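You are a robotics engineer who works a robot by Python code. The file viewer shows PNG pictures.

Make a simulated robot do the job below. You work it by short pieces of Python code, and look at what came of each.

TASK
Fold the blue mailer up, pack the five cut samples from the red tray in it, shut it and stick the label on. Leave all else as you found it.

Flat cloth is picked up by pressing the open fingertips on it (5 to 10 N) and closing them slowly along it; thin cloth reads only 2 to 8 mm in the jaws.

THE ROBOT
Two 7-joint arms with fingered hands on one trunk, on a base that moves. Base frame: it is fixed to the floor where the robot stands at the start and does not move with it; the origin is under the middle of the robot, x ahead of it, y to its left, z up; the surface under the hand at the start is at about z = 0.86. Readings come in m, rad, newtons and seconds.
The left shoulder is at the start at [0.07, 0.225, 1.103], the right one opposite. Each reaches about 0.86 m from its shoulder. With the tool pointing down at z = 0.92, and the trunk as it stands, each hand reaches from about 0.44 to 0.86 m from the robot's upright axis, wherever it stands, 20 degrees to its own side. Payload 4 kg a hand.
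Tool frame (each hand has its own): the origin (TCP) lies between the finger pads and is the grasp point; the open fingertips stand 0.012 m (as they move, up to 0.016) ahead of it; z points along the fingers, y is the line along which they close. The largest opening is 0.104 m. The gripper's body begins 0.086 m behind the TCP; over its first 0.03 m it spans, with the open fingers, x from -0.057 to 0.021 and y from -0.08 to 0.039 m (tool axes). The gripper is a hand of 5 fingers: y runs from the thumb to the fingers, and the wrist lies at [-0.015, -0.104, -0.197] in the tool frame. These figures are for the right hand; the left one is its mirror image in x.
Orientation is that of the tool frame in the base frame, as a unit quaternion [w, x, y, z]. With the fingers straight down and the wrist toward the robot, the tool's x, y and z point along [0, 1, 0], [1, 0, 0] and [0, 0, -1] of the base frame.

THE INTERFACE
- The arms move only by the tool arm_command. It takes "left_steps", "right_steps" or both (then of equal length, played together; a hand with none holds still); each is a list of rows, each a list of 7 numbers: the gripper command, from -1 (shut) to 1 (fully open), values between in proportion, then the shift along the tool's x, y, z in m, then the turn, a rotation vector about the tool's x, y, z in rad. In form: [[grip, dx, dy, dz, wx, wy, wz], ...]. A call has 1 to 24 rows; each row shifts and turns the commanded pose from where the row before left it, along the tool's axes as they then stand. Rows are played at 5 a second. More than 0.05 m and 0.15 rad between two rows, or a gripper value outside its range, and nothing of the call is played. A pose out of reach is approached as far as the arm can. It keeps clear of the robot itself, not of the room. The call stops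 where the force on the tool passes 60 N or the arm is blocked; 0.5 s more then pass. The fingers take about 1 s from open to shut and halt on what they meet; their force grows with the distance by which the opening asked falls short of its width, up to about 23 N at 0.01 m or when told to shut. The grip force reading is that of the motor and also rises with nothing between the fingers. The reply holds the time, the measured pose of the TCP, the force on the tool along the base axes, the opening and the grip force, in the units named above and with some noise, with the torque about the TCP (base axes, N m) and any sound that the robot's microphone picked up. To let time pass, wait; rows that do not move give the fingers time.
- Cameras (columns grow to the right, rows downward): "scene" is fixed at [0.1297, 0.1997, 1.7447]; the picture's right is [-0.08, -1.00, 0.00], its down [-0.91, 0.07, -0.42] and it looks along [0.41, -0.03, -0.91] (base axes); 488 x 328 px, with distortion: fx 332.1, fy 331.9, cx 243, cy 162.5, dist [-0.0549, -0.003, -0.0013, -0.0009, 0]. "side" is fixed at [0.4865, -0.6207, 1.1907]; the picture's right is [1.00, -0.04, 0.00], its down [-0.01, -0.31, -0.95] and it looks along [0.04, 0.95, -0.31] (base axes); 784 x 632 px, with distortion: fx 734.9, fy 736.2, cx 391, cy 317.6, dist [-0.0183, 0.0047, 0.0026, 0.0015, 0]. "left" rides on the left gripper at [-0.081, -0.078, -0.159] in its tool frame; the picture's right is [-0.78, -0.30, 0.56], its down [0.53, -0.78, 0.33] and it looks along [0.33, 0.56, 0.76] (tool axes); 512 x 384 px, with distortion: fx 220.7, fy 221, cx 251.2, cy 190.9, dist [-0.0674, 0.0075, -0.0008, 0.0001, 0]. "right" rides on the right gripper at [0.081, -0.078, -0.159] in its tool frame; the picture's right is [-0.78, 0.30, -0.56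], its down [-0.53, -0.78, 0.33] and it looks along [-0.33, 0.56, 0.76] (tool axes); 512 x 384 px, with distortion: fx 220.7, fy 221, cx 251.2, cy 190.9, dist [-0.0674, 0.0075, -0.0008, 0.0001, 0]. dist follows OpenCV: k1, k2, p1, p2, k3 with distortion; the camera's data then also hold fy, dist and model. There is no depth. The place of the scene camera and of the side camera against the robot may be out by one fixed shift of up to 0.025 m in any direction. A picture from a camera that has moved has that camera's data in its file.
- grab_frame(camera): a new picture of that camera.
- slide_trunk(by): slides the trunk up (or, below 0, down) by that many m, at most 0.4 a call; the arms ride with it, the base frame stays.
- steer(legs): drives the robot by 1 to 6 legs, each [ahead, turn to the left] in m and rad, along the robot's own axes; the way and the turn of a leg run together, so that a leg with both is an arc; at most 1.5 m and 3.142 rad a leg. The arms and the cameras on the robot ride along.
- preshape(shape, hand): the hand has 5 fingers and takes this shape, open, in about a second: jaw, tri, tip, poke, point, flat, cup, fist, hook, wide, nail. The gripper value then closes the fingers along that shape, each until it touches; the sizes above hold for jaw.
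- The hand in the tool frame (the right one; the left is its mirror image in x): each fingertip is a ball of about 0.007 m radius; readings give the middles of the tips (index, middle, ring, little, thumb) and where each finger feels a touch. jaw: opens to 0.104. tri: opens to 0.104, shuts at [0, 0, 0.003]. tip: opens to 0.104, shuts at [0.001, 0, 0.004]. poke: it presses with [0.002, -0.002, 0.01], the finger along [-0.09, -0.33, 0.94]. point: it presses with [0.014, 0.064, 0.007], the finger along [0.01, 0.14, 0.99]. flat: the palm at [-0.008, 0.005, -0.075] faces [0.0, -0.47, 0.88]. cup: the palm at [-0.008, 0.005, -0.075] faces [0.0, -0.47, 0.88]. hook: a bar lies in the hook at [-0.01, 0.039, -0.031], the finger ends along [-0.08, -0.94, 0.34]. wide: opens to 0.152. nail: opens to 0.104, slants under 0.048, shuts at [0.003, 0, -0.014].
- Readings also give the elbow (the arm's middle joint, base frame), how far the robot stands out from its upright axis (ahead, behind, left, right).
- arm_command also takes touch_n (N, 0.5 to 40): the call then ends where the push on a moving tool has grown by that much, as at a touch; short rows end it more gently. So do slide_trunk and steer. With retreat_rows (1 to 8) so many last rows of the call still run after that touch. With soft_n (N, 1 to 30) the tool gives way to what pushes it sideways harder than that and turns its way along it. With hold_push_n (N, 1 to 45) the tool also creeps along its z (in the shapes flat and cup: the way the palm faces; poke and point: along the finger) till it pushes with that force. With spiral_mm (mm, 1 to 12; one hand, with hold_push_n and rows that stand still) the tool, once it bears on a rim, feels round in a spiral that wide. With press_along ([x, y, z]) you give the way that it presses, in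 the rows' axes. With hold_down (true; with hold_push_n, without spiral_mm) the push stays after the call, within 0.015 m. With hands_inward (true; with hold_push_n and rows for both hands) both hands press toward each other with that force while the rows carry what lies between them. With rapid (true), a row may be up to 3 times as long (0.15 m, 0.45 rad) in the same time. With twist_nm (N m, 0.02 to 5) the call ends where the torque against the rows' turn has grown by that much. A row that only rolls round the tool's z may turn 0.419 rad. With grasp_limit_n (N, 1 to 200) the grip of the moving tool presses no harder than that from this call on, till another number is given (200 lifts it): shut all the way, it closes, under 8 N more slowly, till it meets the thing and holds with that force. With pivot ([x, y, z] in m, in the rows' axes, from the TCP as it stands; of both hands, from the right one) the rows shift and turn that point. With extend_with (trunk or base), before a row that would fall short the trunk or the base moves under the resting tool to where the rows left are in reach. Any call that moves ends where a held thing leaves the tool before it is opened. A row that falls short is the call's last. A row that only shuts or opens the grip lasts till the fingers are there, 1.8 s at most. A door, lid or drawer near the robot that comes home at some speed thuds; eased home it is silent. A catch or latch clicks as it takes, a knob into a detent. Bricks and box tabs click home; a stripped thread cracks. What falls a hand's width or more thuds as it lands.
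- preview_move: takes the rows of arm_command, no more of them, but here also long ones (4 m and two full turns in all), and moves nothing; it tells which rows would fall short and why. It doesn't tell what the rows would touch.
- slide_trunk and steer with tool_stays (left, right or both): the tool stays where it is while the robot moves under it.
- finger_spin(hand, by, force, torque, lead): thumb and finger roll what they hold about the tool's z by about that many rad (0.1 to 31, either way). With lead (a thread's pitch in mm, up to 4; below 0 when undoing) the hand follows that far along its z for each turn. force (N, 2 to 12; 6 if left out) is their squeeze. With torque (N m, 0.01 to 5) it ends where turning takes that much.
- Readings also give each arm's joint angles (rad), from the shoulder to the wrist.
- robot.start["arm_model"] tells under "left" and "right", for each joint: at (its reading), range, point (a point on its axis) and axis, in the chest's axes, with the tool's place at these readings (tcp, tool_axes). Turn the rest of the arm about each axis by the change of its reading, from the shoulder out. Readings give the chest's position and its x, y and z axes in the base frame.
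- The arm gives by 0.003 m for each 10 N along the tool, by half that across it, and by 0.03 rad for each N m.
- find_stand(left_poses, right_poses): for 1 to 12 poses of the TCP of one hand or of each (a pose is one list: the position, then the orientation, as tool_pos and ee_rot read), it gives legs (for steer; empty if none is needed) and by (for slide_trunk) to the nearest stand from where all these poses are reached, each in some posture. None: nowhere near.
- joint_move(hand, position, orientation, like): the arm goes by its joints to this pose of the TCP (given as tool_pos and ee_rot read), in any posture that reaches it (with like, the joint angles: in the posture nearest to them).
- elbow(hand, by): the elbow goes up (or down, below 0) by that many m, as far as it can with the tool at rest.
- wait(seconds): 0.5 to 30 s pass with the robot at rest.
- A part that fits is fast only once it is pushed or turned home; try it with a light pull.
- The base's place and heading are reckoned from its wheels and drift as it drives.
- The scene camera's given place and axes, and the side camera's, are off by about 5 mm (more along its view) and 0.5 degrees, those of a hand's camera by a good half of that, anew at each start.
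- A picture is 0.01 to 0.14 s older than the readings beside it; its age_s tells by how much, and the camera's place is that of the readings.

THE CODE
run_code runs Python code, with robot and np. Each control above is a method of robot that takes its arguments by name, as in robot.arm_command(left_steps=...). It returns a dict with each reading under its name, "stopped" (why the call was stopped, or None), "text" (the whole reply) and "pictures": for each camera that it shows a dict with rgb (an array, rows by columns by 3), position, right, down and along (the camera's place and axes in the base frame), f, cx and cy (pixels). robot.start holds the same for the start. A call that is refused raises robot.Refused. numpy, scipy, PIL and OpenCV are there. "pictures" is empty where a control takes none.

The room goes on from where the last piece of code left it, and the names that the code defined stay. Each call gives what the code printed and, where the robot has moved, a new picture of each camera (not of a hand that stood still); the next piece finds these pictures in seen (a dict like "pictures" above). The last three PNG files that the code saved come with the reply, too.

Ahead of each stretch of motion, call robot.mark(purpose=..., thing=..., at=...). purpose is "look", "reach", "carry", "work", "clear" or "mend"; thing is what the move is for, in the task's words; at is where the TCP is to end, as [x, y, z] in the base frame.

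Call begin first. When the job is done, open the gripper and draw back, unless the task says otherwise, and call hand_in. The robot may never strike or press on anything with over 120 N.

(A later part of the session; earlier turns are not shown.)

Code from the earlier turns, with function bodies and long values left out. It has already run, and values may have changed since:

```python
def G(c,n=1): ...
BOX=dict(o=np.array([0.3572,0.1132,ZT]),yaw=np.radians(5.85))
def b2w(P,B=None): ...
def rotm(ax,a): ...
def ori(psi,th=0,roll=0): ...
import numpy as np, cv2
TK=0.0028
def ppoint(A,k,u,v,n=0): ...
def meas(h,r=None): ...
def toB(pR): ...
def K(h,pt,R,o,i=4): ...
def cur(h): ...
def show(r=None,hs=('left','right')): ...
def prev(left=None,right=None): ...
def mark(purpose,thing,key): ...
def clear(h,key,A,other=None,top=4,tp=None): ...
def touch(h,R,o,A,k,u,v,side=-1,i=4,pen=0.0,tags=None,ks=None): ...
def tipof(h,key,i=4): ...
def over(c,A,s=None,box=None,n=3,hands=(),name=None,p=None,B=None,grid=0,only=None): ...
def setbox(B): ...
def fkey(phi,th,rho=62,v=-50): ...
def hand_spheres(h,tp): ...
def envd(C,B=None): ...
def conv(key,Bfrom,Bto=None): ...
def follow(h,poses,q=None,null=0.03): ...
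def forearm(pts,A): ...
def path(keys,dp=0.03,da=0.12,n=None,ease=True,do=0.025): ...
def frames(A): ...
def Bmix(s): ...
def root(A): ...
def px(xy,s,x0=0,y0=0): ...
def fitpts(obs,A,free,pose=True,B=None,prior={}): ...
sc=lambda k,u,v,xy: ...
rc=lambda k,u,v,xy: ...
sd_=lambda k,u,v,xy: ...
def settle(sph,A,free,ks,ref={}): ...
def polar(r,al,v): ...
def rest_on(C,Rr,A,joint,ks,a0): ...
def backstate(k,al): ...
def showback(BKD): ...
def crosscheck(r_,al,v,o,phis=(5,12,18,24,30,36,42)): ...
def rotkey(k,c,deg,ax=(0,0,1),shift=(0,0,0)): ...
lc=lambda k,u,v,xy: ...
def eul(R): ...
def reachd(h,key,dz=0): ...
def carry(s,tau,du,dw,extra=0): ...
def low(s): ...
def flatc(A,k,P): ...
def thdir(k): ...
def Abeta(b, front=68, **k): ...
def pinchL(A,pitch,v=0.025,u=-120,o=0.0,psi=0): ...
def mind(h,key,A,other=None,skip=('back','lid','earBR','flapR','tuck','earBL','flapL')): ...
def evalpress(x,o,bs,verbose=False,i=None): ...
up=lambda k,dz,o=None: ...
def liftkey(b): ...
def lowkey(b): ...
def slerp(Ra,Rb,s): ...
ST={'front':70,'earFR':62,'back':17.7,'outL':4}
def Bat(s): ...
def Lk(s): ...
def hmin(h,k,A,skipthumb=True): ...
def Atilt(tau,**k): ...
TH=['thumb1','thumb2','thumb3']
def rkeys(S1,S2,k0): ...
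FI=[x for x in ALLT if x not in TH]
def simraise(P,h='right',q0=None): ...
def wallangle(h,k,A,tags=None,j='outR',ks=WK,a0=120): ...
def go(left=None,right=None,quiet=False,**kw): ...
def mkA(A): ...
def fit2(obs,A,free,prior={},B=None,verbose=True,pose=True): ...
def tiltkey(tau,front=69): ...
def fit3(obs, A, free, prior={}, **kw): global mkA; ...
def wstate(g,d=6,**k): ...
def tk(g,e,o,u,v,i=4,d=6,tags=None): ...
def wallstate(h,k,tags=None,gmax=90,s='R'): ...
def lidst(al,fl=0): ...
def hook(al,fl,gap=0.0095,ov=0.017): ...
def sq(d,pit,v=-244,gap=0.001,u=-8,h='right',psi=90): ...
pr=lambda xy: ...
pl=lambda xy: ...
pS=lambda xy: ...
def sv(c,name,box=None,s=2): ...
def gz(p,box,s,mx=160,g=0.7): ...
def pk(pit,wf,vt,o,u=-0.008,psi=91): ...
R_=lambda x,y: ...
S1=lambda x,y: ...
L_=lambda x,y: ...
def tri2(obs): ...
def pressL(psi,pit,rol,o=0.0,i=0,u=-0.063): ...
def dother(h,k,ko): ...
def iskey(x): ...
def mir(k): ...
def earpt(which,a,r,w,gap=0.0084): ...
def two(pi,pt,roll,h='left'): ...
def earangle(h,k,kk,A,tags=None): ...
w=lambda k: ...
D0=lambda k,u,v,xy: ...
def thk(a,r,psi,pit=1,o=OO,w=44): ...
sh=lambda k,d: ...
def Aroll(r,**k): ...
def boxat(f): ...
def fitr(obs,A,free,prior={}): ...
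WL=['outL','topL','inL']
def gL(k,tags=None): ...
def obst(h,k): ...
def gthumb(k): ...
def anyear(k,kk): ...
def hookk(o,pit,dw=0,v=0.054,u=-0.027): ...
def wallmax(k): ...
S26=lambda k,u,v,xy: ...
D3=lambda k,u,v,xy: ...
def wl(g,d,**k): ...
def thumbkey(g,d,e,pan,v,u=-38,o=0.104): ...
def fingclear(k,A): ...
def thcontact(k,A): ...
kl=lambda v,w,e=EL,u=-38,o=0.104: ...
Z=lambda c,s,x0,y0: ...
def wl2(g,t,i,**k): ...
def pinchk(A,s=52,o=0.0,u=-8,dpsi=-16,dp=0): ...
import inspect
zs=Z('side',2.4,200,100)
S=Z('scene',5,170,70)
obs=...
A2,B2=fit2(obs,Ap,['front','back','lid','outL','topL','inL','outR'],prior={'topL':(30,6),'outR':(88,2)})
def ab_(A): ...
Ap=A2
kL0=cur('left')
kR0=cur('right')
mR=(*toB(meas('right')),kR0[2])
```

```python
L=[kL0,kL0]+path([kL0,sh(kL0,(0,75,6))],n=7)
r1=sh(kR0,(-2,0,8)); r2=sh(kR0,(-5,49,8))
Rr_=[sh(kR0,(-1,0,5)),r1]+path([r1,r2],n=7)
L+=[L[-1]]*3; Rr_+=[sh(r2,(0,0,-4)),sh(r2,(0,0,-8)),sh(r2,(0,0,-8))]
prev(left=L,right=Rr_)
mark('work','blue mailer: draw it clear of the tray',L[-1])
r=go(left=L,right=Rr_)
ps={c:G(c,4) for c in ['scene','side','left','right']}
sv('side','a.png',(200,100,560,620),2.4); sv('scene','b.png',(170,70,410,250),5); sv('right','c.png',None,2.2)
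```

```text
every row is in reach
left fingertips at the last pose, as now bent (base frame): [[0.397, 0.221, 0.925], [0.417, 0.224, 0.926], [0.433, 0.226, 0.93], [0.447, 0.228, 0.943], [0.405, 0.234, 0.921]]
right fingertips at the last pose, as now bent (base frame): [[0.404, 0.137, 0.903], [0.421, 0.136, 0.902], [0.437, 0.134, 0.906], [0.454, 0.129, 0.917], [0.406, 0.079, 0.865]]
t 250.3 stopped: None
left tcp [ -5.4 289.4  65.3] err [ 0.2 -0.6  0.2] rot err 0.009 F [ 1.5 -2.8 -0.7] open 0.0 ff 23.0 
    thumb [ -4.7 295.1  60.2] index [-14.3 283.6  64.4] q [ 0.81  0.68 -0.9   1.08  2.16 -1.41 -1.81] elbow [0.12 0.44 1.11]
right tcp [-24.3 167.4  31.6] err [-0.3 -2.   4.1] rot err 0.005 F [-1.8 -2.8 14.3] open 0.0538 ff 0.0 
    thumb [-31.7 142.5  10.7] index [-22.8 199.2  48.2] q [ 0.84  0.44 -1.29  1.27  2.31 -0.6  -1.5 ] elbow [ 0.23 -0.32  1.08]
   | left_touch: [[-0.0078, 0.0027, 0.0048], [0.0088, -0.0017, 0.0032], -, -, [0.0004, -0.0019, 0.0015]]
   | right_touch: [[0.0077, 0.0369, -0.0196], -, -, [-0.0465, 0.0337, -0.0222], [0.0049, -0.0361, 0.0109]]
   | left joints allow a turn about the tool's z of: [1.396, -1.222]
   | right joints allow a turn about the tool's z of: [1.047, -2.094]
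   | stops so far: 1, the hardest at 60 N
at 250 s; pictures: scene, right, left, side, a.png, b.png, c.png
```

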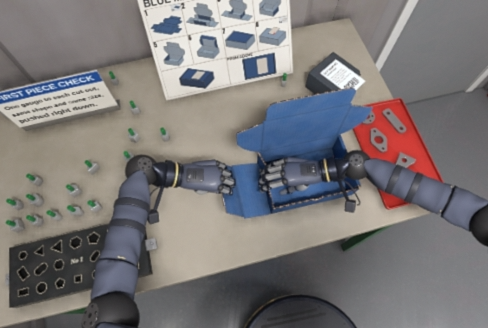

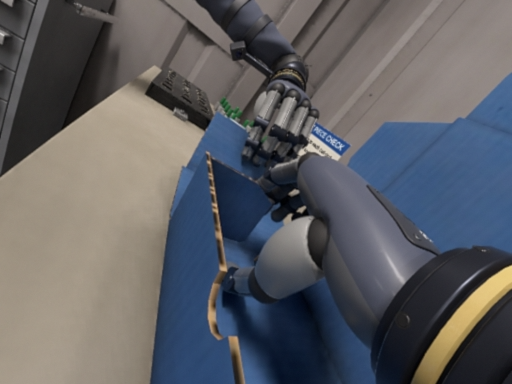

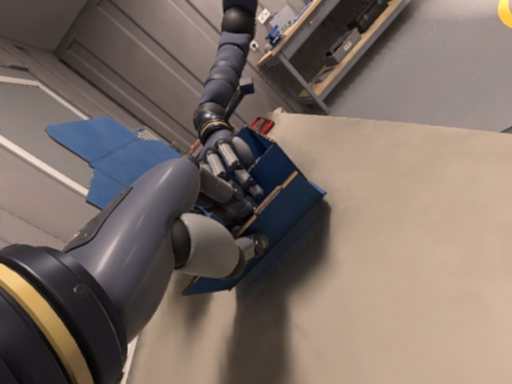

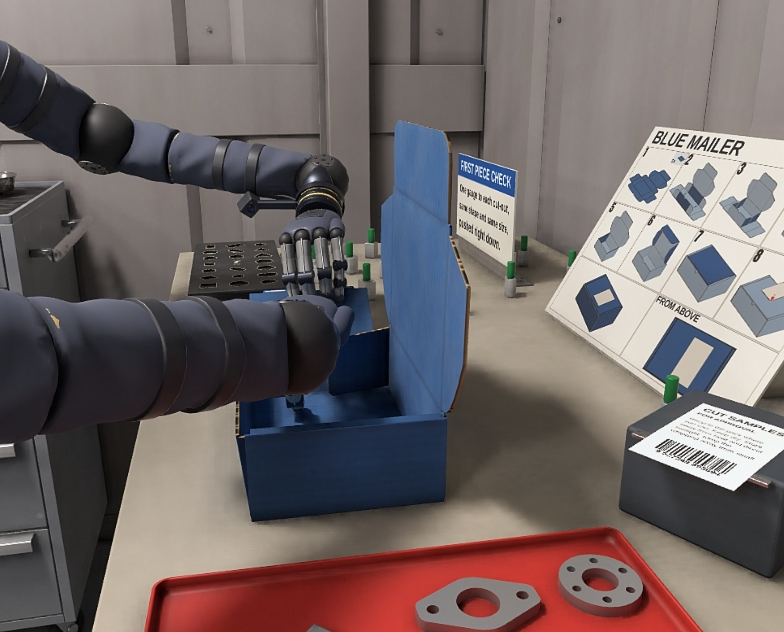

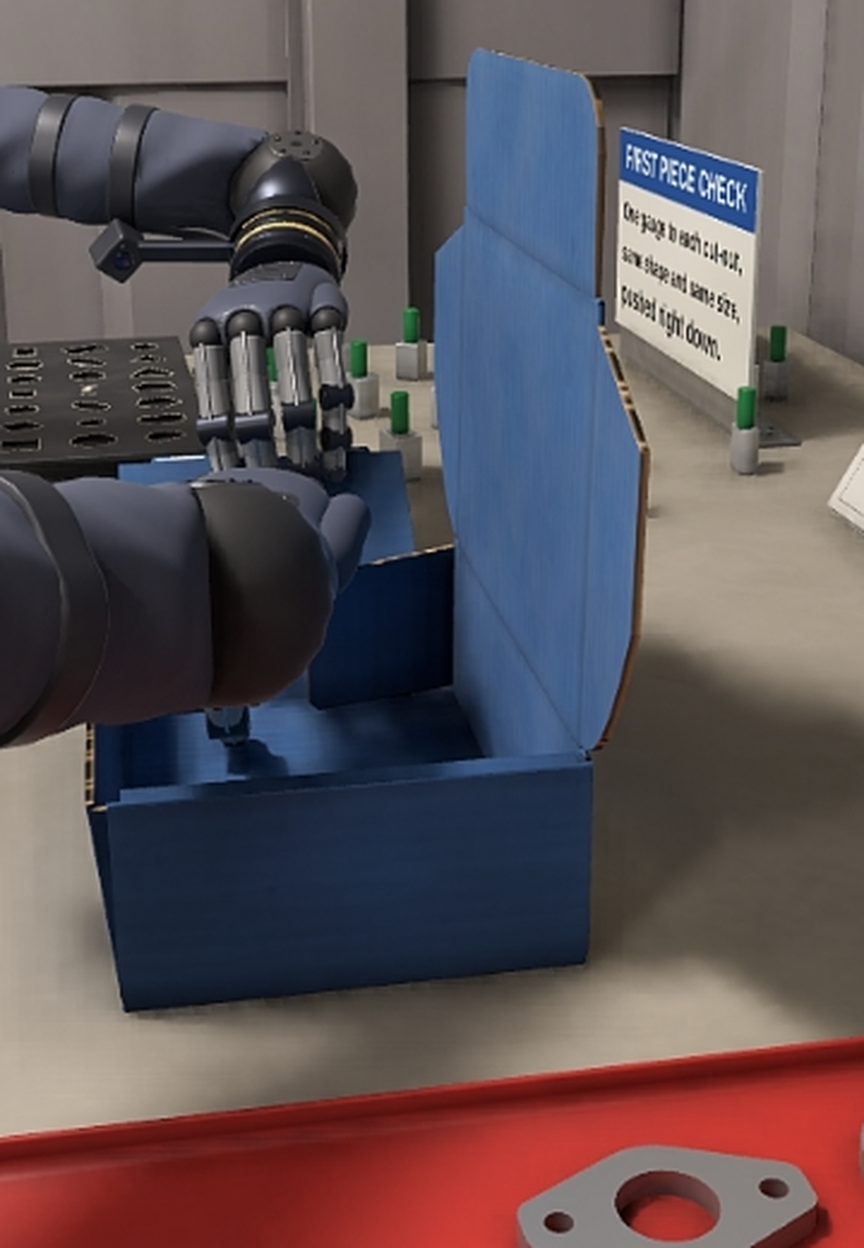

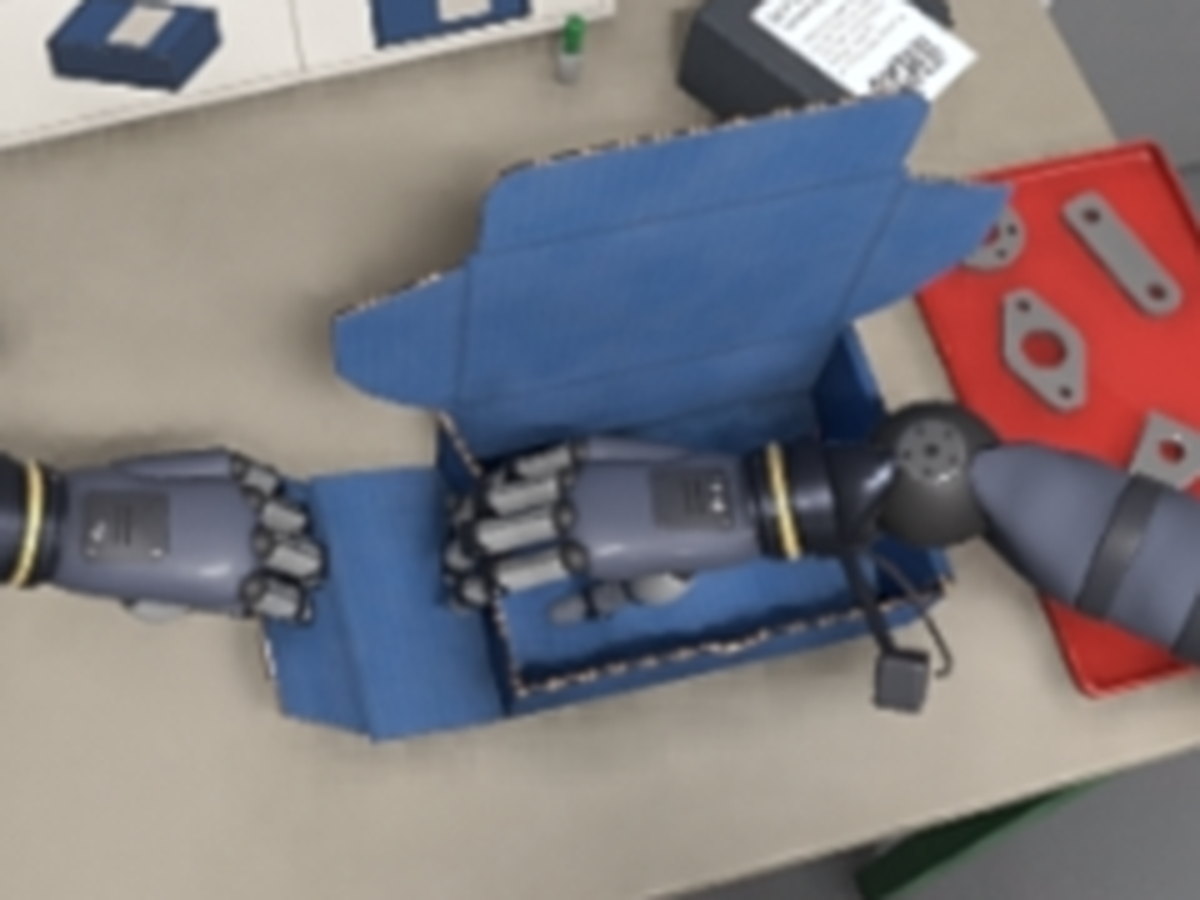

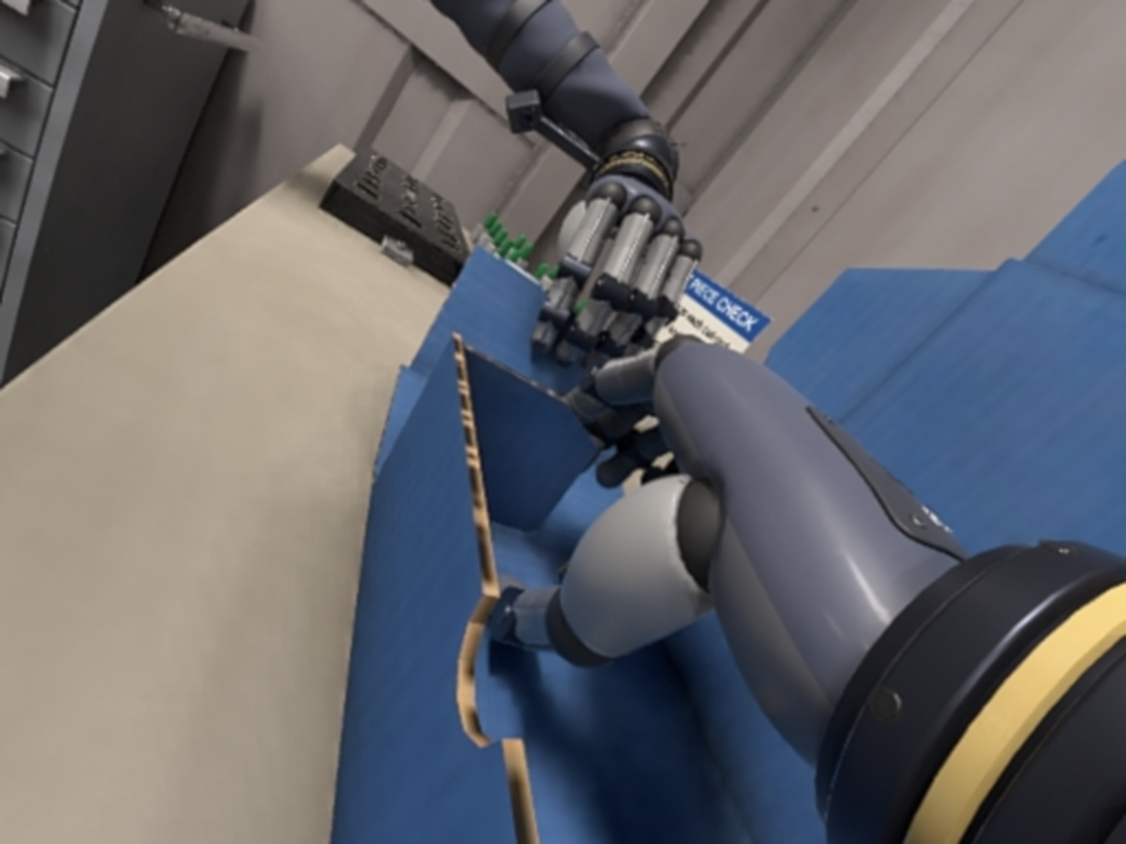

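```python
B0=dict(o=b2w([0,0.073,0]),yaw=BOX['yaw'])
obs=[zs('outR',77,-192,(590,763)),zs('outR',-77,-192,(107,805)),zs('base',-77,-118,(125,1008)),zs('base',77,-118,(586,960)),zs('front',-150,-115,(90,806)),zs('back',150,115,(454,546)),zs('flapR',271,-171,(645,450)),zs('flapL',271,171,(436,256)),
 S('outL',-77,192,(372,741)),S('base',-77,118,(506,714)),S('front',-150,115,(520,692)),S('back',150,115,(441,415)),S('inL',-70,268.5,(281,712)),S('flapR',271,-171,(1010,187)),S('flapL',271,171,(334,318)),S('outL',77,192,(318,478)),
 rc('front',-150,115,(457,336)),rc('inL',-70,268.5,(476,247)),rc('outL',-77,192,(401,366)),rc('base',-77,118,(372,486)),rc('earFL',-132,187,(602,448)),rc('earFL',-84,187,(535,530)),zs('inL',70,268.5,(400,452)),zs('inL',-70,268.5,(120,465)),zs('earBL',84,187,(311,702))]
A2,B2=fit2(obs,{**Ap,'earFL':88,'earBL':100},['front','back','lid','outL','topL','inL','outR','earFL','earBL'],prior={'topL':(28,6),'outR':(88,2)},B=B0)
print(ab_(A2))
setbox(B2); Ap=A2; show()
```

```text
{'front': 85.1, 'back': 90.1, 'lid': -0.1, 'outL': 14.4, 'topL': 28.7, 'inL': 14.4, 'outR': 89.7, 'earFL': 93.2, 'earBL': 103.8} o [0.4468 0.014  0.8603] yaw 8.49 res [-0.4  0.4  1.1  0.3 -0.3  1.3 -0.8  0.8 -0.2  0.1  0.4 -1.9  0.8  1.2 -1.8 -1.2 -0.1 -0.  -1.1  1.1 -0.1 -0.1 -0.  -0.9  0.5  0.4  0.8 -1.   0.   0.8 -1.9  0.4  1.7
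 -2.3  0.6 -0.8  1.3 -0.4  1.6 -1.5 -0.4  0.3  2.1 -0.3 -0.6  0.7  0.1  1.6 -1.   0.9  0.1  0.9]
57.46524503029508
t 250.3 stopped: None
left tcp [ -7.1 217.6  65.3] err [ 0.2 -0.6  0.2] rot err 0.009 F [ 1.5 -2.8 -0.7] open 0.0 ff 23.0 
    thumb [ -6.5 223.3  60.2] index [-15.8 211.8  64.4] q [ 0.81  0.68 -0.9   1.08  2.16 -1.41 -1.81] elbow [0.12 0.44 1.11]
right tcp [-24.   95.4  31.6] err [-0.2 -2.   4.1] rot err 0.005 F [-1.7 -2.9 14.3] open 0.0538 ff 0.0 
    thumb [-30.9  70.4  10.7] index [-23.  127.2  48.2] q [ 0.84  0.44 -1.29  1.27  2.31 -0.6  -1.5 ] elbow [ 0.23 -0.32  1.08]
   | left_touch: [[-0.0078, 0.0027, 0.0048], [0.0088, -0.0017, 0.0032], -, -, [0.0004, -0.0019, 0.0015]]
   | right_touch: [[0.0077, 0.0369, -0.0196], -, -, [-0.0465, 0.0337, -0.0222], [0.0049, -0.0361, 0.0109]]
   | left joints allow a turn about the tool's z of: [1.396, -1.222]
   | right joints allow a turn about the tool's z of: [1.047, -2.094]
   | stops so far: 1, the hardest at 60 N
at 250 s; pictures: none, as the robot has not moved
```

```python
kL0=cur('left'); kR0=cur('right'); mR=(*toB(meas('right')),kR0[2])
Fm=frames(Ap); print(Fm['outL'], ppoint(Ap,'outL',0,118), ppoint({**Ap,'outL':90},'outL',0,118), ppoint({**Ap,'outL':90},'outL',0,192))
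def arcL(k,g,A): 
    F0=frames(A)['outL']; F1=frames({**A,'outL':g})['outL']; R=F1[0]@F0[0].T
    return (R@(k[0]-F0[1])+F1[1],R@k[1],k[2])
for g in [14.4,30,40,48,55,62,70,80,90]:
    k=arcL(kL0,g,Ap); A={**Ap,'outL':g}
    q,e,pts=follow('left',[k])[0]
    print(g,np.round(k[0]*1e3),eul(k[1]),'dother %.0f %s'%(dother('left',k,mR)[0]*1e3,dother('left',k,mR)[1]),'| wall-right:',clear('right',mR,{**A,'earFL':120,'earBL':140},top=6),'| q',np.round(q,2),np.round(e,4))
```

```text
(array([[ 1.    ,  0.    ,  0.    ],
       [ 0.    ,  0.9687, -0.2483],
       [ 0.    ,  0.2483,  0.9687]]), array([ 0.    ,  0.004 , -0.0293])) [0.     0.118  0.0014] [0.     0.118  0.0014] [0.     0.118  0.0754]
14.4 [ -7. 218.  65.] [-104.    27.8    7.6] dother 62 middle2-middle2 | wall-right: base/thumb3 -2 table/thumb3 -0 earFL/thumb3 8 base/thumb2 12 topR/wrist 12 inR/wrist 13 | q [ 0.8   0.68 -0.88  1.08  2.15 -1.41 -1.81] 0.0
30 [ -7. 197.  90.] [-105.5   12.6    3.6] dother 44 middle2-middle2 | wall-right: base/thumb3 -2 table/thumb3 -0 earFL/thumb3 8 base/thumb2 12 topR/wrist 12 inR/wrist 13 | q [ 0.95  0.7  -1.03  1.29  1.95 -1.32 -1.49] 0.0
40 [ -7. 181. 102.] [-105.9    3.     0.9] dother 29 middle2-middle1 | wall-right: base/thumb3 -2 table/thumb3 -0 earFL/thumb3 8 base/thumb2 12 topR/wrist 12 inR/wrist 13 | q [ 1.06  0.66 -1.13  1.35  1.82 -1.33 -1.28] 0.0
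48 [ -7. 166. 110.] [-105.9   -4.7   -1.3] dother 18 middle2-middle1 | wall-right: base/thumb3 -2 table/thumb3 -0 earFL/thumb3 8 base/thumb2 12 topR/wrist 12 inR/wrist 13 | q [ 1.14  0.6  -1.21  1.37  1.72 -1.37 -1.14] 0.0
55 [ -7. 153. 115.] [-105.6  -11.4   -3.2] dother 12 middle2-middle1 | wall-right: base/thumb3 -2 table/thumb3 -0 earFL/thumb3 8 outL/index3 8 base/thumb2 12 topR/wrist 12 | q [ 1.2   0.53 -1.27  1.36  1.65 -1.42 -1.03] 0.0
62 [ -7. 139. 118.] [-105.1  -18.2   -5.1] dother 5 middle2-middle1 | wall-right: base/thumb3 -2 table/thumb3 -0 outL/index3 3 earFL/thumb3 8 base/thumb2 12 topR/wrist 12 | q [ 1.26  0.45 -1.33  1.33  1.59 -1.47 -0.94] 0.0
70 [ -7. 122. 120.] [-104.3  -26.    -7.1] dother -2 middle2-middle1 | wall-right: outL/index3 -2 base/thumb3 -2 table/thumb3 -0 outL/middle2 5 inL/middle1 7 earFL/thumb3 8 | q [ 1.31  0.34 -1.4   1.26  1.54 -1.54 -0.86] 0.0
80 [ -7. 101. 119.] [-102.9  -35.8   -9.4] dother -18 middle2-palm | wall-right: outL/index3 -8 inL/middle1 -7 outL/middle2 -6 topL/middle2 -2 base/thumb3 -2 table/thumb3 -0 | q [ 1.35  0.18 -1.48  1.13  1.48 -1.62 -0.8 ] 0.0
90 [ -7.  81. 114.] [-101.1  -45.8  -11.5] dother -20 middle1-palm | wall-right: inL/index1 -11 outL/ring2 -8 outL/ring3 -8 topL/index2 -8 base/thumb3 -2 topL/ring3 -0 | q [ 1.37  0.   -1.56  0.93  1.44 -1.7  -0.79] 0.0
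at 250 s; pictures: none, as the robot has not moved
```

```python
ST.update({k:Ap[k] for k in ['front','back','lid','outR']}); ST.update(earFL=90,earBL=90,front=87)
print('limits',[np.round(j['range'],2) for j in robot.start['arm_model']['left']['joints']] if 'joints' in robot.start['arm_model']['left'] else robot.start['arm_model']['left'].keys())
# right press candidates
for psi,pit,u,v,o in [(35,5,8,-45,0.02),(35,0,8,-50,0.02),(20,3,8,-50,0.02),(50,3,8,-40,0.02),(78,5,-15,-35,0.02)]:
    k=K('right',np.array([u,v,TK*1e3+7])/1e3,ori(psi,pit,0),o,None); 
    lo=min(tipof('right',k,i)[2] for i in range(5)); k=up(k,TK+0.007-lo)
    q,e,pts=follow('right',[k])[0]
    print(psi,pit,np.round(k[0]*1e3),[int(tipof('right',k,i)[2]*1e3) for i in range(5)],clear('right',k,wl(90,90),top=8),np.round(q,2),round(e,4))
print()
for g,d,pit in [(70,60,30),(80,50,45),(90,48,55),(90,48,62)]:
    k=touch('left',ori(-90,pit,0),0.104,wl(g,d),'outL',-8,178,side=-1,i=4,tags=TH,ks=WL)
    q,e,pts=follow('left',[k])[0]
    print(g,d,pit,np.round(k[0]*1e3),'thumb',np.round(tipof('left',k)*1e3),clear('left',k,wl(g,d),top=6),np.round(q,2),round(e,4))
for d,pit in [(48,50),(60,45),(75,38),(90,30),(110,20),(130,10),(150,0),(165,-5),(175,-10)]:
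    k,A=sq(d,pit,h='left'); q,e,pts=follow('left',[k])[0]
    print(d,pit,np.round(k[0]*1e3),'o %.0f'%(k[2]*1e3),'thumb',np.round(tipof('left',k)*1e3),'mid',np.round(tipof('left',k,1)*1e3),clear('left',k,A,top=5),np.round(q,2),round(e,4))
```

```text
limits dict_keys(['at', 'range', 'point', 'axis', 'slides', 'tcp', 'tool_axes'])
35 5 [  8. -45.  14.] [11, 11, 15, 29, 9] base/thumb3 -2 table/thumb3 0 back/little1 9 lid/little1 12 base/middle2 13 back/little3 14 topR/palm 26 inR/palm 26 [ 1.77  0.26 -2.55  1.64  2.84  0.34 -0.72] 0.1295
35 0 [  8. -50.  14.] [9, 9, 13, 27, 10] base/index3 -2 table/middle3 -0 back/little1 6 lid/little1 9 base/middle2 11 back/little3 12 topR/palm 26 inR/palm 26 [ 1.85  0.18 -2.55  1.64  2.84  0.25 -0.6 ] 0.1999
20 3 [  8. -50.  13.] [10, 10, 14, 27, 9] base/middle3 -2 table/thumb3 0 base/middle2 12 back/ring1 14 inR/little1 16 topR/little1 17 lid/little1 18 back/little3 20 [ 1.9   0.1  -2.55  1.8   2.84  0.56 -0.53] 0.3302
50 3 [  8. -40.  13.] [10, 10, 14, 27, 9] base/middle3 -2 table/thumb3 0 back/little1 5 lid/little1 7 back/little3 10 base/middle2 12 lid/little3 31 inR/thumb1 33 [ 1.71  0.32 -2.55  1.51  2.24  0.07 -0.33] 0.0353
78 5 [-15. -35.  14.] [11, 11, 15, 29, 9] base/thumb3 -2 table/thumb3 0 base/middle2 13 inR/thumb1 27 topR/thumb1 29 earFR/thumb1 30 back/little1 32 lid/little1 32 [ 1.22  0.6  -1.72  1.38  1.98 -0.63 -0.98] 0.0

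70 60 30 [-8. 99. 85.] thumb [ -8. 149.  54.] topL/thumb3 -0 outL/thumb3 -0 topL/thumb2 1 inL/thumb2 2 outL/thumb2 2 inL/thumb3 3 [ 0.78  0.6  -0.94  1.33  2.06 -1.01 -1.37] 0.0
80 50 45 [ -8.  96. 102.] thumb [ -8. 137.  59.] outL/thumb3 -0 topL/thumb3 3 topL/thumb2 7 outL/thumb2 7 inL/thumb3 8 inL/thumb2 8 [ 0.66  0.55 -0.78  1.24  2.27 -1.1  -1.59] 0.0
90 48 55 [ -8.  94. 111.] thumb [ -8. 126.  61.] outL/thumb3 -0 earFL/thumb3 3 topL/thumb3 7 earBL/thumb3 10 topL/thumb2 12 outL/thumb2 12 [ 0.61  0.49 -0.7   1.15  2.39 -1.19 -1.71] 0.0
90 48 62 [ -8. 100. 114.] thumb [ -8. 126.  61.] outL/thumb3 -0 earFL/thumb3 3 topL/thumb3 8 earBL/thumb3 10 outL/thumb2 14 topL/thumb2 14 [ 0.59  0.45 -0.64  1.06  2.47 -1.29 -1.79] 0.0
48 50 [-19. 111. 100.] o 44 thumb [-19. 127.  77.] mid [ -8.  89. 120.] inL/middle3 -0 outL/thumb3 1 topL/thumb3 1 earFL/thumb3 7 inL/middle2 16 [ 0.6   0.56 -0.73  1.23  2.35 -1.16 -1.67] 0.0
60 45 [-19. 106.  93.] o 50 thumb [-19. 127.  69.] mid [ -8.  81. 113.] inL/middle3 -0 outL/thumb3 1 topL/thumb3 4 earFL/thumb3 5 inL/middle2 17 [ 0.63  0.58 -0.77  1.27  2.28 -1.1  -1.61] 0.0
75 38 [-19. 102.  84.] o 54 thumb [-19. 127.  62.] mid [ -8.  73. 102.] inL/middle3 -0 outL/thumb3 1 earFL/thumb3 4 topL/thumb3 10 inL/middle2 18 [ 0.68  0.6  -0.85  1.32  2.18 -1.04 -1.51] 0.0
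90 30 [-19.  99.  76.] o 54 thumb [-19. 127.  57.] mid [-8. 68. 90.] inL/middle3 -0 outL/thumb3 1 earFL/thumb3 4 topL/thumb3 13 outL/thumb2 17 [ 0.74  0.62 -0.94  1.37  2.06 -0.99 -1.38] 0.0
110 20 [-19.  98.  65.] o 50 thumb [-19. 127.  52.] mid [-8. 67. 72.] inL/middle3 -0 outL/thumb3 1 earFL/thumb3 4 outL/thumb2 15 topL/thumb3 15 [ 0.84  0.62 -1.06  1.41  1.9  -0.96 -1.2 ] 0.0
130 10 [-19. 100.  55.] o 42 thumb [-19. 127.  47.] mid [-8. 72. 56.] inL/middle3 -0 outL/thumb3 1 earFL/thumb3 4 outL/thumb2 12 topL/thumb2 15 [ 0.93  0.61 -1.17  1.43  1.73 -0.97 -1.02] 0.0
150 0 [-19. 104.  46.] o 32 thumb [-19. 127.  44.] mid [-8. 82. 42.] inL/middle3 -0 outL/thumb3 1 earFL/thumb3 4 outL/thumb2 10 topL/thumb2 12 [ 1.01  0.57 -1.26  1.44  1.58 -1.03 -0.85] 0.0
165 -5 [-19. 109.  41.] o 22 thumb [-19. 127.  39.] mid [-8. 91. 35.] inL/middle3 -0 outL/thumb3 1 earFL/thumb3 4 outL/thumb2 9 topL/thumb2 11 [ 1.04  0.55 -1.3   1.44  1.51 -1.07 -0.79] 0.0
175 -10 [-19. 113.  38.] o 15 thumb [-19. 127.  38.] mid [-8. 99. 32.] inL/middle3 -0 outL/thumb3 1 earFL/thumb3 4 outL/thumb2 8 topL/thumb2 9 [ 1.07  0.52 -1.34  1.43  1.45 -1.12 -0.73] 0.0
at 250 s; pictures: none, as the robot has not moved
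```

```python
print(np.round(robot.start['arm_model']['right']['range'],2))
def pressR(psi,pit,u,v,o,rol=0,pen=0.0):
    k=K('right',np.array([u,v,TK*1e3+7])/1e3,ori(psi,pit,rol),o,None); lo=min(tipof('right',k,i)[2] for i in range(5)); return up(k,TK+0.007-lo-pen)
for psi,pit,u,v,o in [(35,5,0,-45,0.02),(35,15,0,-35,0.02),(50,10,-5,-35,0.02),(60,10,-10,-32,0.02),(78,8,-15,-30,0.02),(78,15,-15,-25,0.01)]:
    k=pressR(psi,pit,u,v,o)
    P=path([kR0,sh(kR0,(0,-14,32)),up(k,0.03),k]); F=follow('right',P)
    print(psi,pit,np.round(k[0]*1e3),[int(tipof('right',k,i)[2]*1e3) for i in range(5)],clear('right',k,wl(90,90),top=9),np.round(F[-1][0],2),'maxerr %.4f'%max(f[1] for f in F),'elbow',np.round(F[-1][2][3]*1e3) if len(F[-1][2])>3 else '')
    ds=[dother('right',k,kk)[0] for kk in [arcL(kL0,88,Ap),touch('left',ori(-90,55,0),0.104,wl(90,48),'outL',-8,178,side=-1,i=4,tags=TH,ks=WL),sq(90,30,h='left')[0],sq(110,20,h='left')[0],sq(130,10,h='left')[0]]]
    print('    dother',np.round(np.array(ds)*1e3))
```

```text
[[-1.15  2.97]
 [-0.4   2.57]
 [-2.57  2.57]
 [ 0.03  2.51]
 [-2.86  2.86]
 [-2.01  2.01]
 [-3.    3.  ]]
35 5 [  0. -45.  14.] [11, 11, 15, 29, 9] base/thumb3 -2 table/thumb3 0 base/middle2 13 back/little1 17 lid/little1 20 back/little3 22 topR/palm 26 inR/palm 26 outR/palm 30 [ 1.05  0.67 -1.55  1.65  0.71 -0.66  0.63] maxerr 0.0000 elbow [-269. -366.  290.]
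    dother [31. 79. 71. 66. 63.]
35 15 [  0. -35.  17.] [17, 17, 21, 34, 9] base/thumb3 -2 table/thumb3 -0 base/thumb2 15 topR/flange 24 back/little1 24 lid/little1 25 inR/flange 25 outR/flange 25 front/thumb1 25 [ 1.63  0.43 -2.51  1.7   2.8   0.5  -0.85] maxerr 0.0000 elbow [-196. -307.  426.]
    dother [28. 75. 67. 61. 58.]
50 10 [ -5. -35.  16.] [14, 14, 18, 31, 9] base/thumb3 -2 table/thumb3 -0 base/thumb2 16 back/little1 21 lid/little1 23 back/little3 25 topR/palm 30 inR/palm 31 front/thumb1 31 [ 1.18  0.68 -1.75  1.6   1.04 -0.36  0.25] maxerr 0.0000 elbow [-258. -371.  319.]
    dother [26. 72. 61. 55. 52.]
60 10 [-10. -32.  16.] [14, 14, 18, 31, 9] base/thumb3 -2 table/thumb3 -0 base/thumb2 16 back/little1 25 lid/little1 27 back/little3 29 topR/flange 31 inR/thumb1 32 front/thumb1 32 [ 1.18  0.67 -1.73  1.54  1.55 -0.37 -0.38] maxerr 0.0000 elbow [-256. -368.  318.]
    dother [24. 71. 58. 51. 48.]
78 8 [-15. -30.  15.] [13, 13, 17, 30, 9] base/thumb3 -2 table/thumb3 -0 base/middle2 16 inR/thumb1 29 topR/thumb1 31 back/little1 33 earFR/thumb1 33 lid/little1 33 outR/flange 36 [ 1.05  0.61 -1.47  1.37  1.85 -0.73 -0.98] maxerr 0.0000 elbow [-257. -350.  287.]
    dother [24. 70. 54. 47. 43.]
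78 15 [-15. -25.  16.] [15, 14, 19, 31, 9] base/thumb3 -2 table/thumb3 -0 base/thumb2 14 topR/flange 25 outR/flange 26 inR/thumb1 29 earFR/flange 32 back/little1 34 lid/little1 35 [ 0.96  0.62 -1.36  1.35  1.96 -0.72 -1.15] maxerr 0.0000 elbow [-272. -353.  267.]
    dother [26. 72. 56. 49. 45.]
at 250 s; pictures: none, as the robot has not moved
```

```python
Aarc=dict(Ap); kArc=kL0
def aL(g,dp=0,shift=(0,0,0)):
    k=arcL(kArc,g,Aarc); return sh((k[0],rotm([1,0,0],np.radians(-dp))@k[1],k[2]),shift)
keys=[kL0]+[aL(g,dp,(0,-1,-0.5)) for g,dp in [(22,0),(32,0),(42,2),(50,5)]]
L=path(keys,n=9); print(eul(L[-1][1]),dother('left',L[-1],mR))
mark('work','blue mailer: left side wall',L[-1])
r=go(left=L); show(r,['right'])
ps={c:G(c,4) for c in ['scene','side','left','right']}
A={**Ap,'outL':50}
over('left',A,p=ps['left'],name='a.png'); over('scene',A,p=ps['scene'],s=5,box=(170,70,410,250),name='b.png'); over('right',A,p=ps['right'],name='c.png');
```

```text
[-105.9   -1.8   -0.5] (np.float64(0.01703639178318174), 'middle2-middle1')
t 252.6 stopped: None
left tcp [ -8.3 162.5 107.8] err [-1.1  1.1 -3.3] rot err 0.014 F [ 3.4 -1.3 -3.1] open 0.0 ff 23.1 
    thumb [ -7.9 169.5 106.3] index [-17.  157.9 103.9] q [ 1.1   0.61 -1.17  1.39  1.72 -1.35 -1.16] elbow [0.18 0.43 1.16]
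   | left_touch: [[-0.0079, 0.0025, 0.0043], [0.0082, -0.0019, 0.0027], -, -, [0.001, -0.0029, 0.0032]]
   | right_touch: [[0.0072, 0.0349, -0.0195], -, -, [-0.0462, 0.0329, -0.0206], [0.0042, -0.0373, 0.0117]]
   | left joints allow a turn about the tool's z of: [2.094, -3.665]
   | stops so far: 1, the hardest at 60 N
t 252.6 stopped: None
right tcp [-22.7  98.4  33.1] err [1.  0.9 5.6] rot err 0.004 F [-2.6 -1.1 15.4] open 0.0576 ff 0.2 
    thumb [-29.   71.7  10.5] index [-21.8 130.1  49.7] q [ 0.84  0.43 -1.3   1.27  2.31 -0.6  -1.5 ] elbow [ 0.23 -0.32  1.09]
   | left_touch: [[-0.0079, 0.0025, 0.0043], [0.0082, -0.0019, 0.0027], -, -, [0.001, -0.0029, 0.0032]]
   | right_touch: [[0.0072, 0.0349, -0.0195], -, -, [-0.0462, 0.0329, -0.0206], [0.0042, -0.0373, 0.0117]]
   | left joints allow a turn about the tool's z of: [2.094, -3.665]
   | stops so far: 1, the hardest at 60 N
at 253 s; pictures: scene, right, left, side, a.png, b.png, c.png
```

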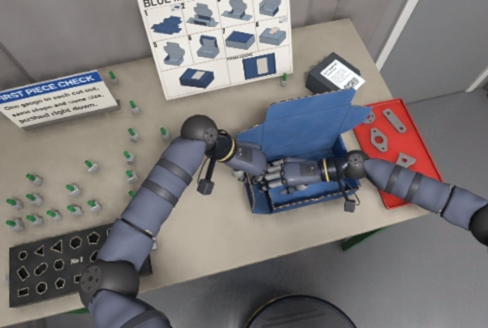

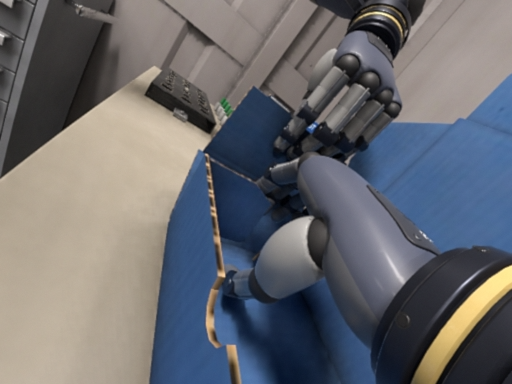

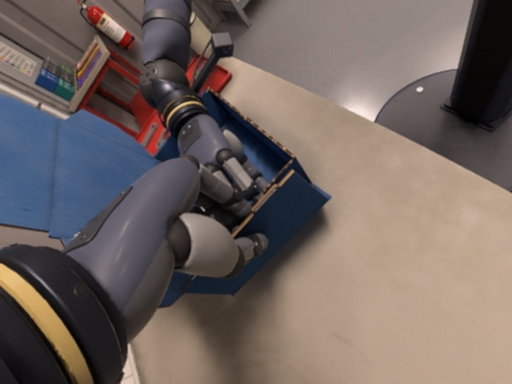

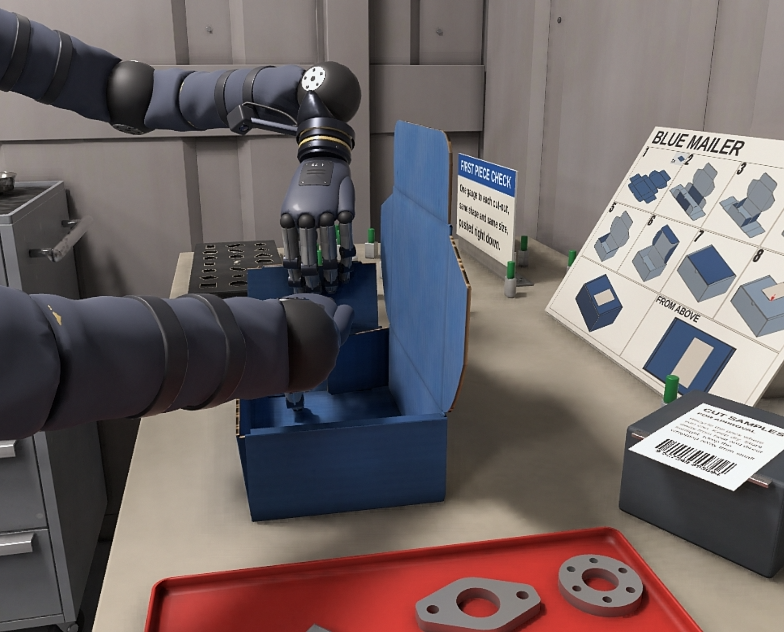

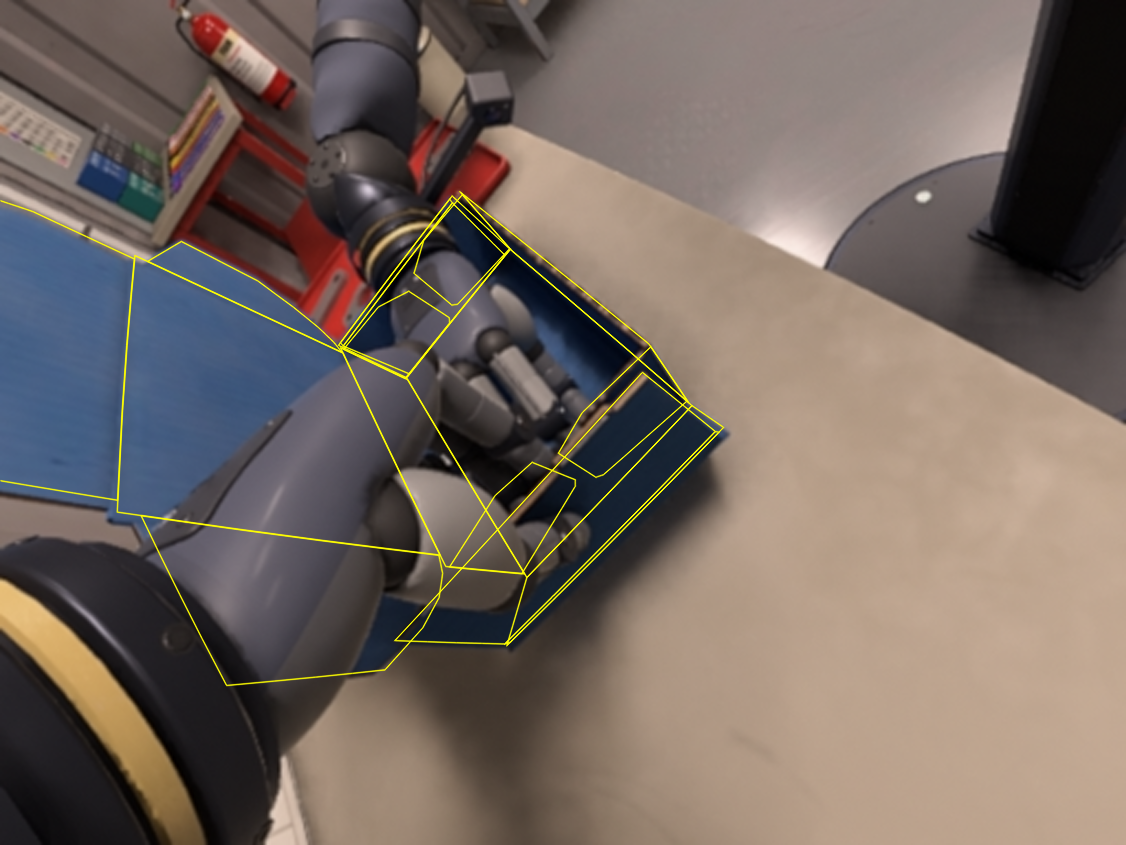

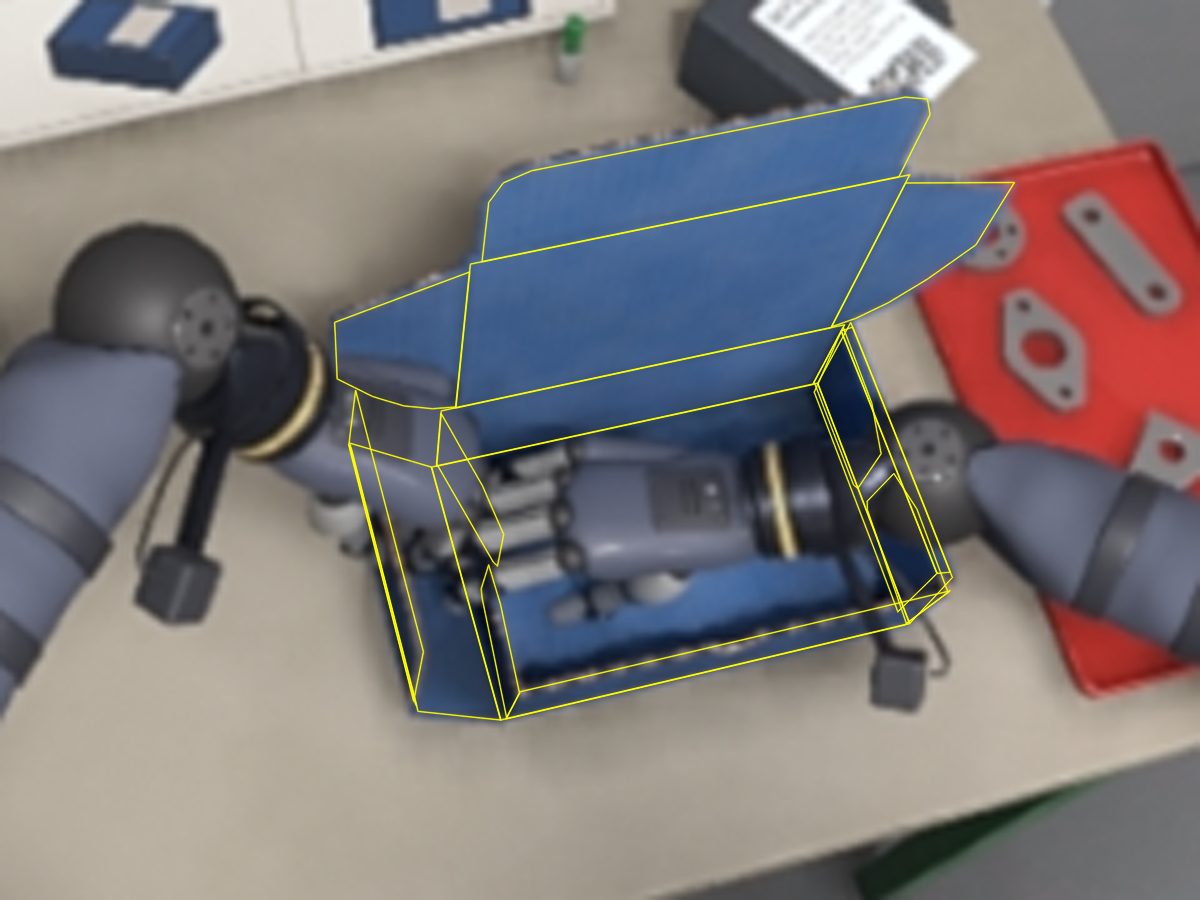

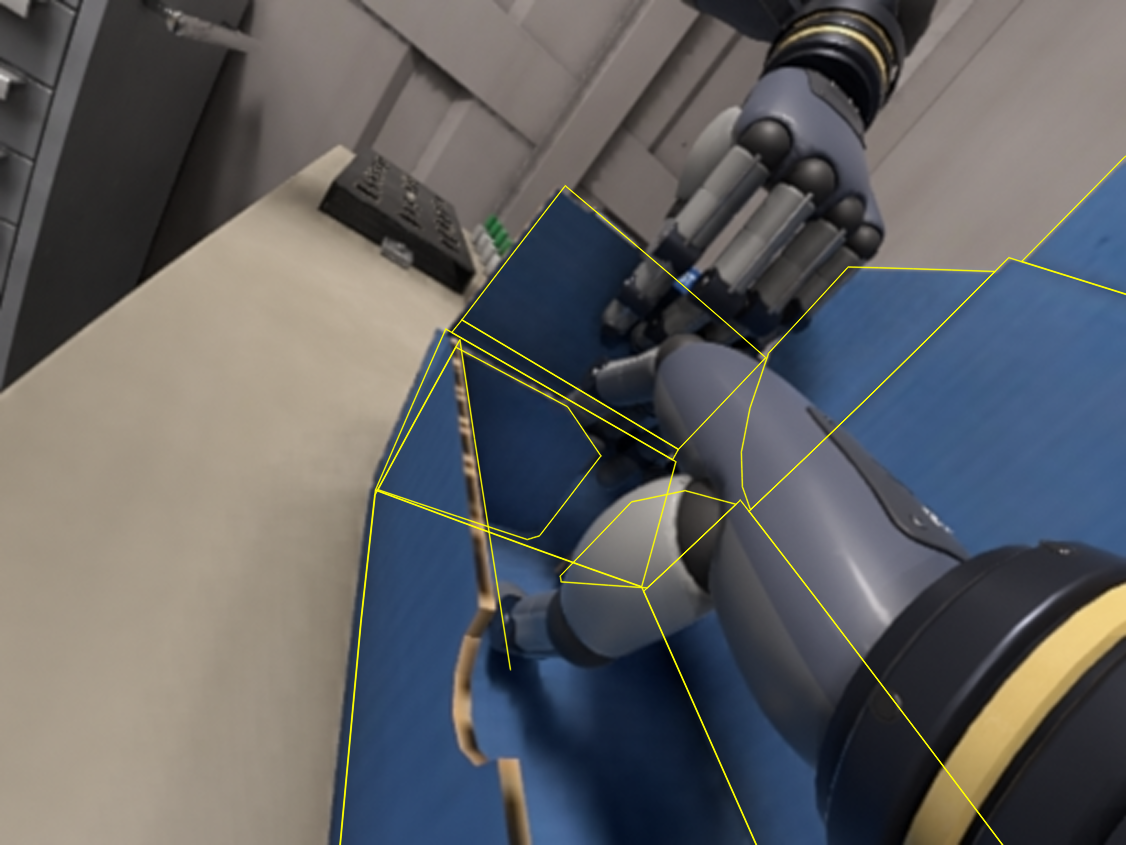

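```python
kL1=cur('left'); kR0=cur('right')
kP=pressR(78,8,-15,-30,0.02,pen=0.0)
def tk(u,v,w,pit,o): return K('right',np.array([u,v,w])/1e3,ori(78.5,pit,1),o,4)
keys=[kR0,tk(-30,66,18,34.5,0.056),tk(-30,56,36,34,0.056),tk(-28,25,50,27,0.05),tk(-24,-28,38,14,0.025),up(kP,0.010),up(kP,-0.005)]
PR=path(keys,dp=0.018,da=0.1); n=len(PR)
PL=path([kL1,aL(44,2,(0,-1,-0.5)),aL(39,0,(0,-1,-0.5))],n=4); PL+= [PL[-1]]*(n-4)
for i,(a,b) in enumerate(zip(PR,PL)):
    print(i,np.round(tipof('right',a)*1e3),np.round(tipof('right',a,0)*1e3),'%.0f'%(a[2]*1e3),clear('right',a,wl(42,43,earFL=95,earBL=100),top=5),'| other %.0f'%(dother('right',a,b)[0]*1e3),earangle('right',a,'earFL',Ap,FI)[0],earangle('right',a,'earBL',Ap,FI)[0])
prev(left=PL,right=PR)
```

```text
0 [-30.  68.  14.] [-24. 126.  53.] 56 earBL/little3 -4 base/thumb3 1 earFL/index2 3 table/thumb3 4 earFL/index3 5 | other 17 91.0 107.0
1 [-30.  60.  30.] [-24. 119.  69.] 56 earFL/index3 0 earBL/ring3 6 earFL/index2 9 base/thumb3 18 earBL/ring2 19 | other 20 94.0 -5
2 [-30.  46.  42.] [-23. 105.  78.] 55 earFL/index3 4 earBL/ring3 12 earFL/index2 18 earBL/ring2 28 base/thumb3 29 | other 32 -5 -5
3 [-28.  29.  49.] [-22.  87.  79.] 51 earFL/index3 14 earBL/middle3 19 earFL/index2 26 earBL/ring2 34 front/thumb2 35 | other 48 -5 -5
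4 [-27.  13.  51.] [-22.  68.  75.] 46 earFL/index3 33 earBL/middle3 34 front/thumb2 37 earFL/index2 38 base/thumb3 38 | other 64 -5 -5
5 [-26.  -2.  49.] [-22.  48.  67.] 38 base/thumb3 36 front/thumb2 38 table/thumb3 39 lid/little1 39 front/thumb3 40 | other 82 -5 -5
6 [-25. -15.  44.] [-22.  28.  57.] 31 base/thumb3 31 table/thumb3 34 front/thumb1 38 lid/little1 39 front/thumb3 41 | other 100 -5 -5
7 [-24. -28.  38.] [-22.  10.  46.] 25 base/thumb3 25 table/thumb3 28 lid/little1 38 front/thumb1 38 back/little2 40 | other 117 -5 -5
8 [-20. -41.  29.] [-19.  -6.  34.] 21 base/thumb3 16 table/thumb3 19 inR/thumb1 33 topR/thumb1 34 lid/little1 34 | other 133 -5 -5
9 [-18. -46.  14.] [-17. -12.  17.] 20 base/thumb3 1 table/thumb3 4 base/middle2 20 inR/thumb1 29 topR/thumb1 31 | other 141 -5 -5
10 [-18. -46.   5.] [-17. -12.   9.] 20 table/thumb3 -5 base/thumb3 -5 base/middle2 11 inR/thumb1 29 topR/flange 30 | other 143 -5 -5
every row is in reach
left fingertips at the last pose, as now bent (base frame): [[0.404, 0.186, 0.958], [0.422, 0.187, 0.959], [0.438, 0.188, 0.962], [0.453, 0.185, 0.975], [0.412, 0.199, 0.959]]
right fingertips at the last pose, as now bent (base frame): [[0.432, 0.016, 0.87], [0.449, 0.015, 0.87], [0.465, 0.015, 0.874], [0.48, 0.014, 0.887], [0.434, -0.053, 0.861]]
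at 253 s; pictures: scene, side
```

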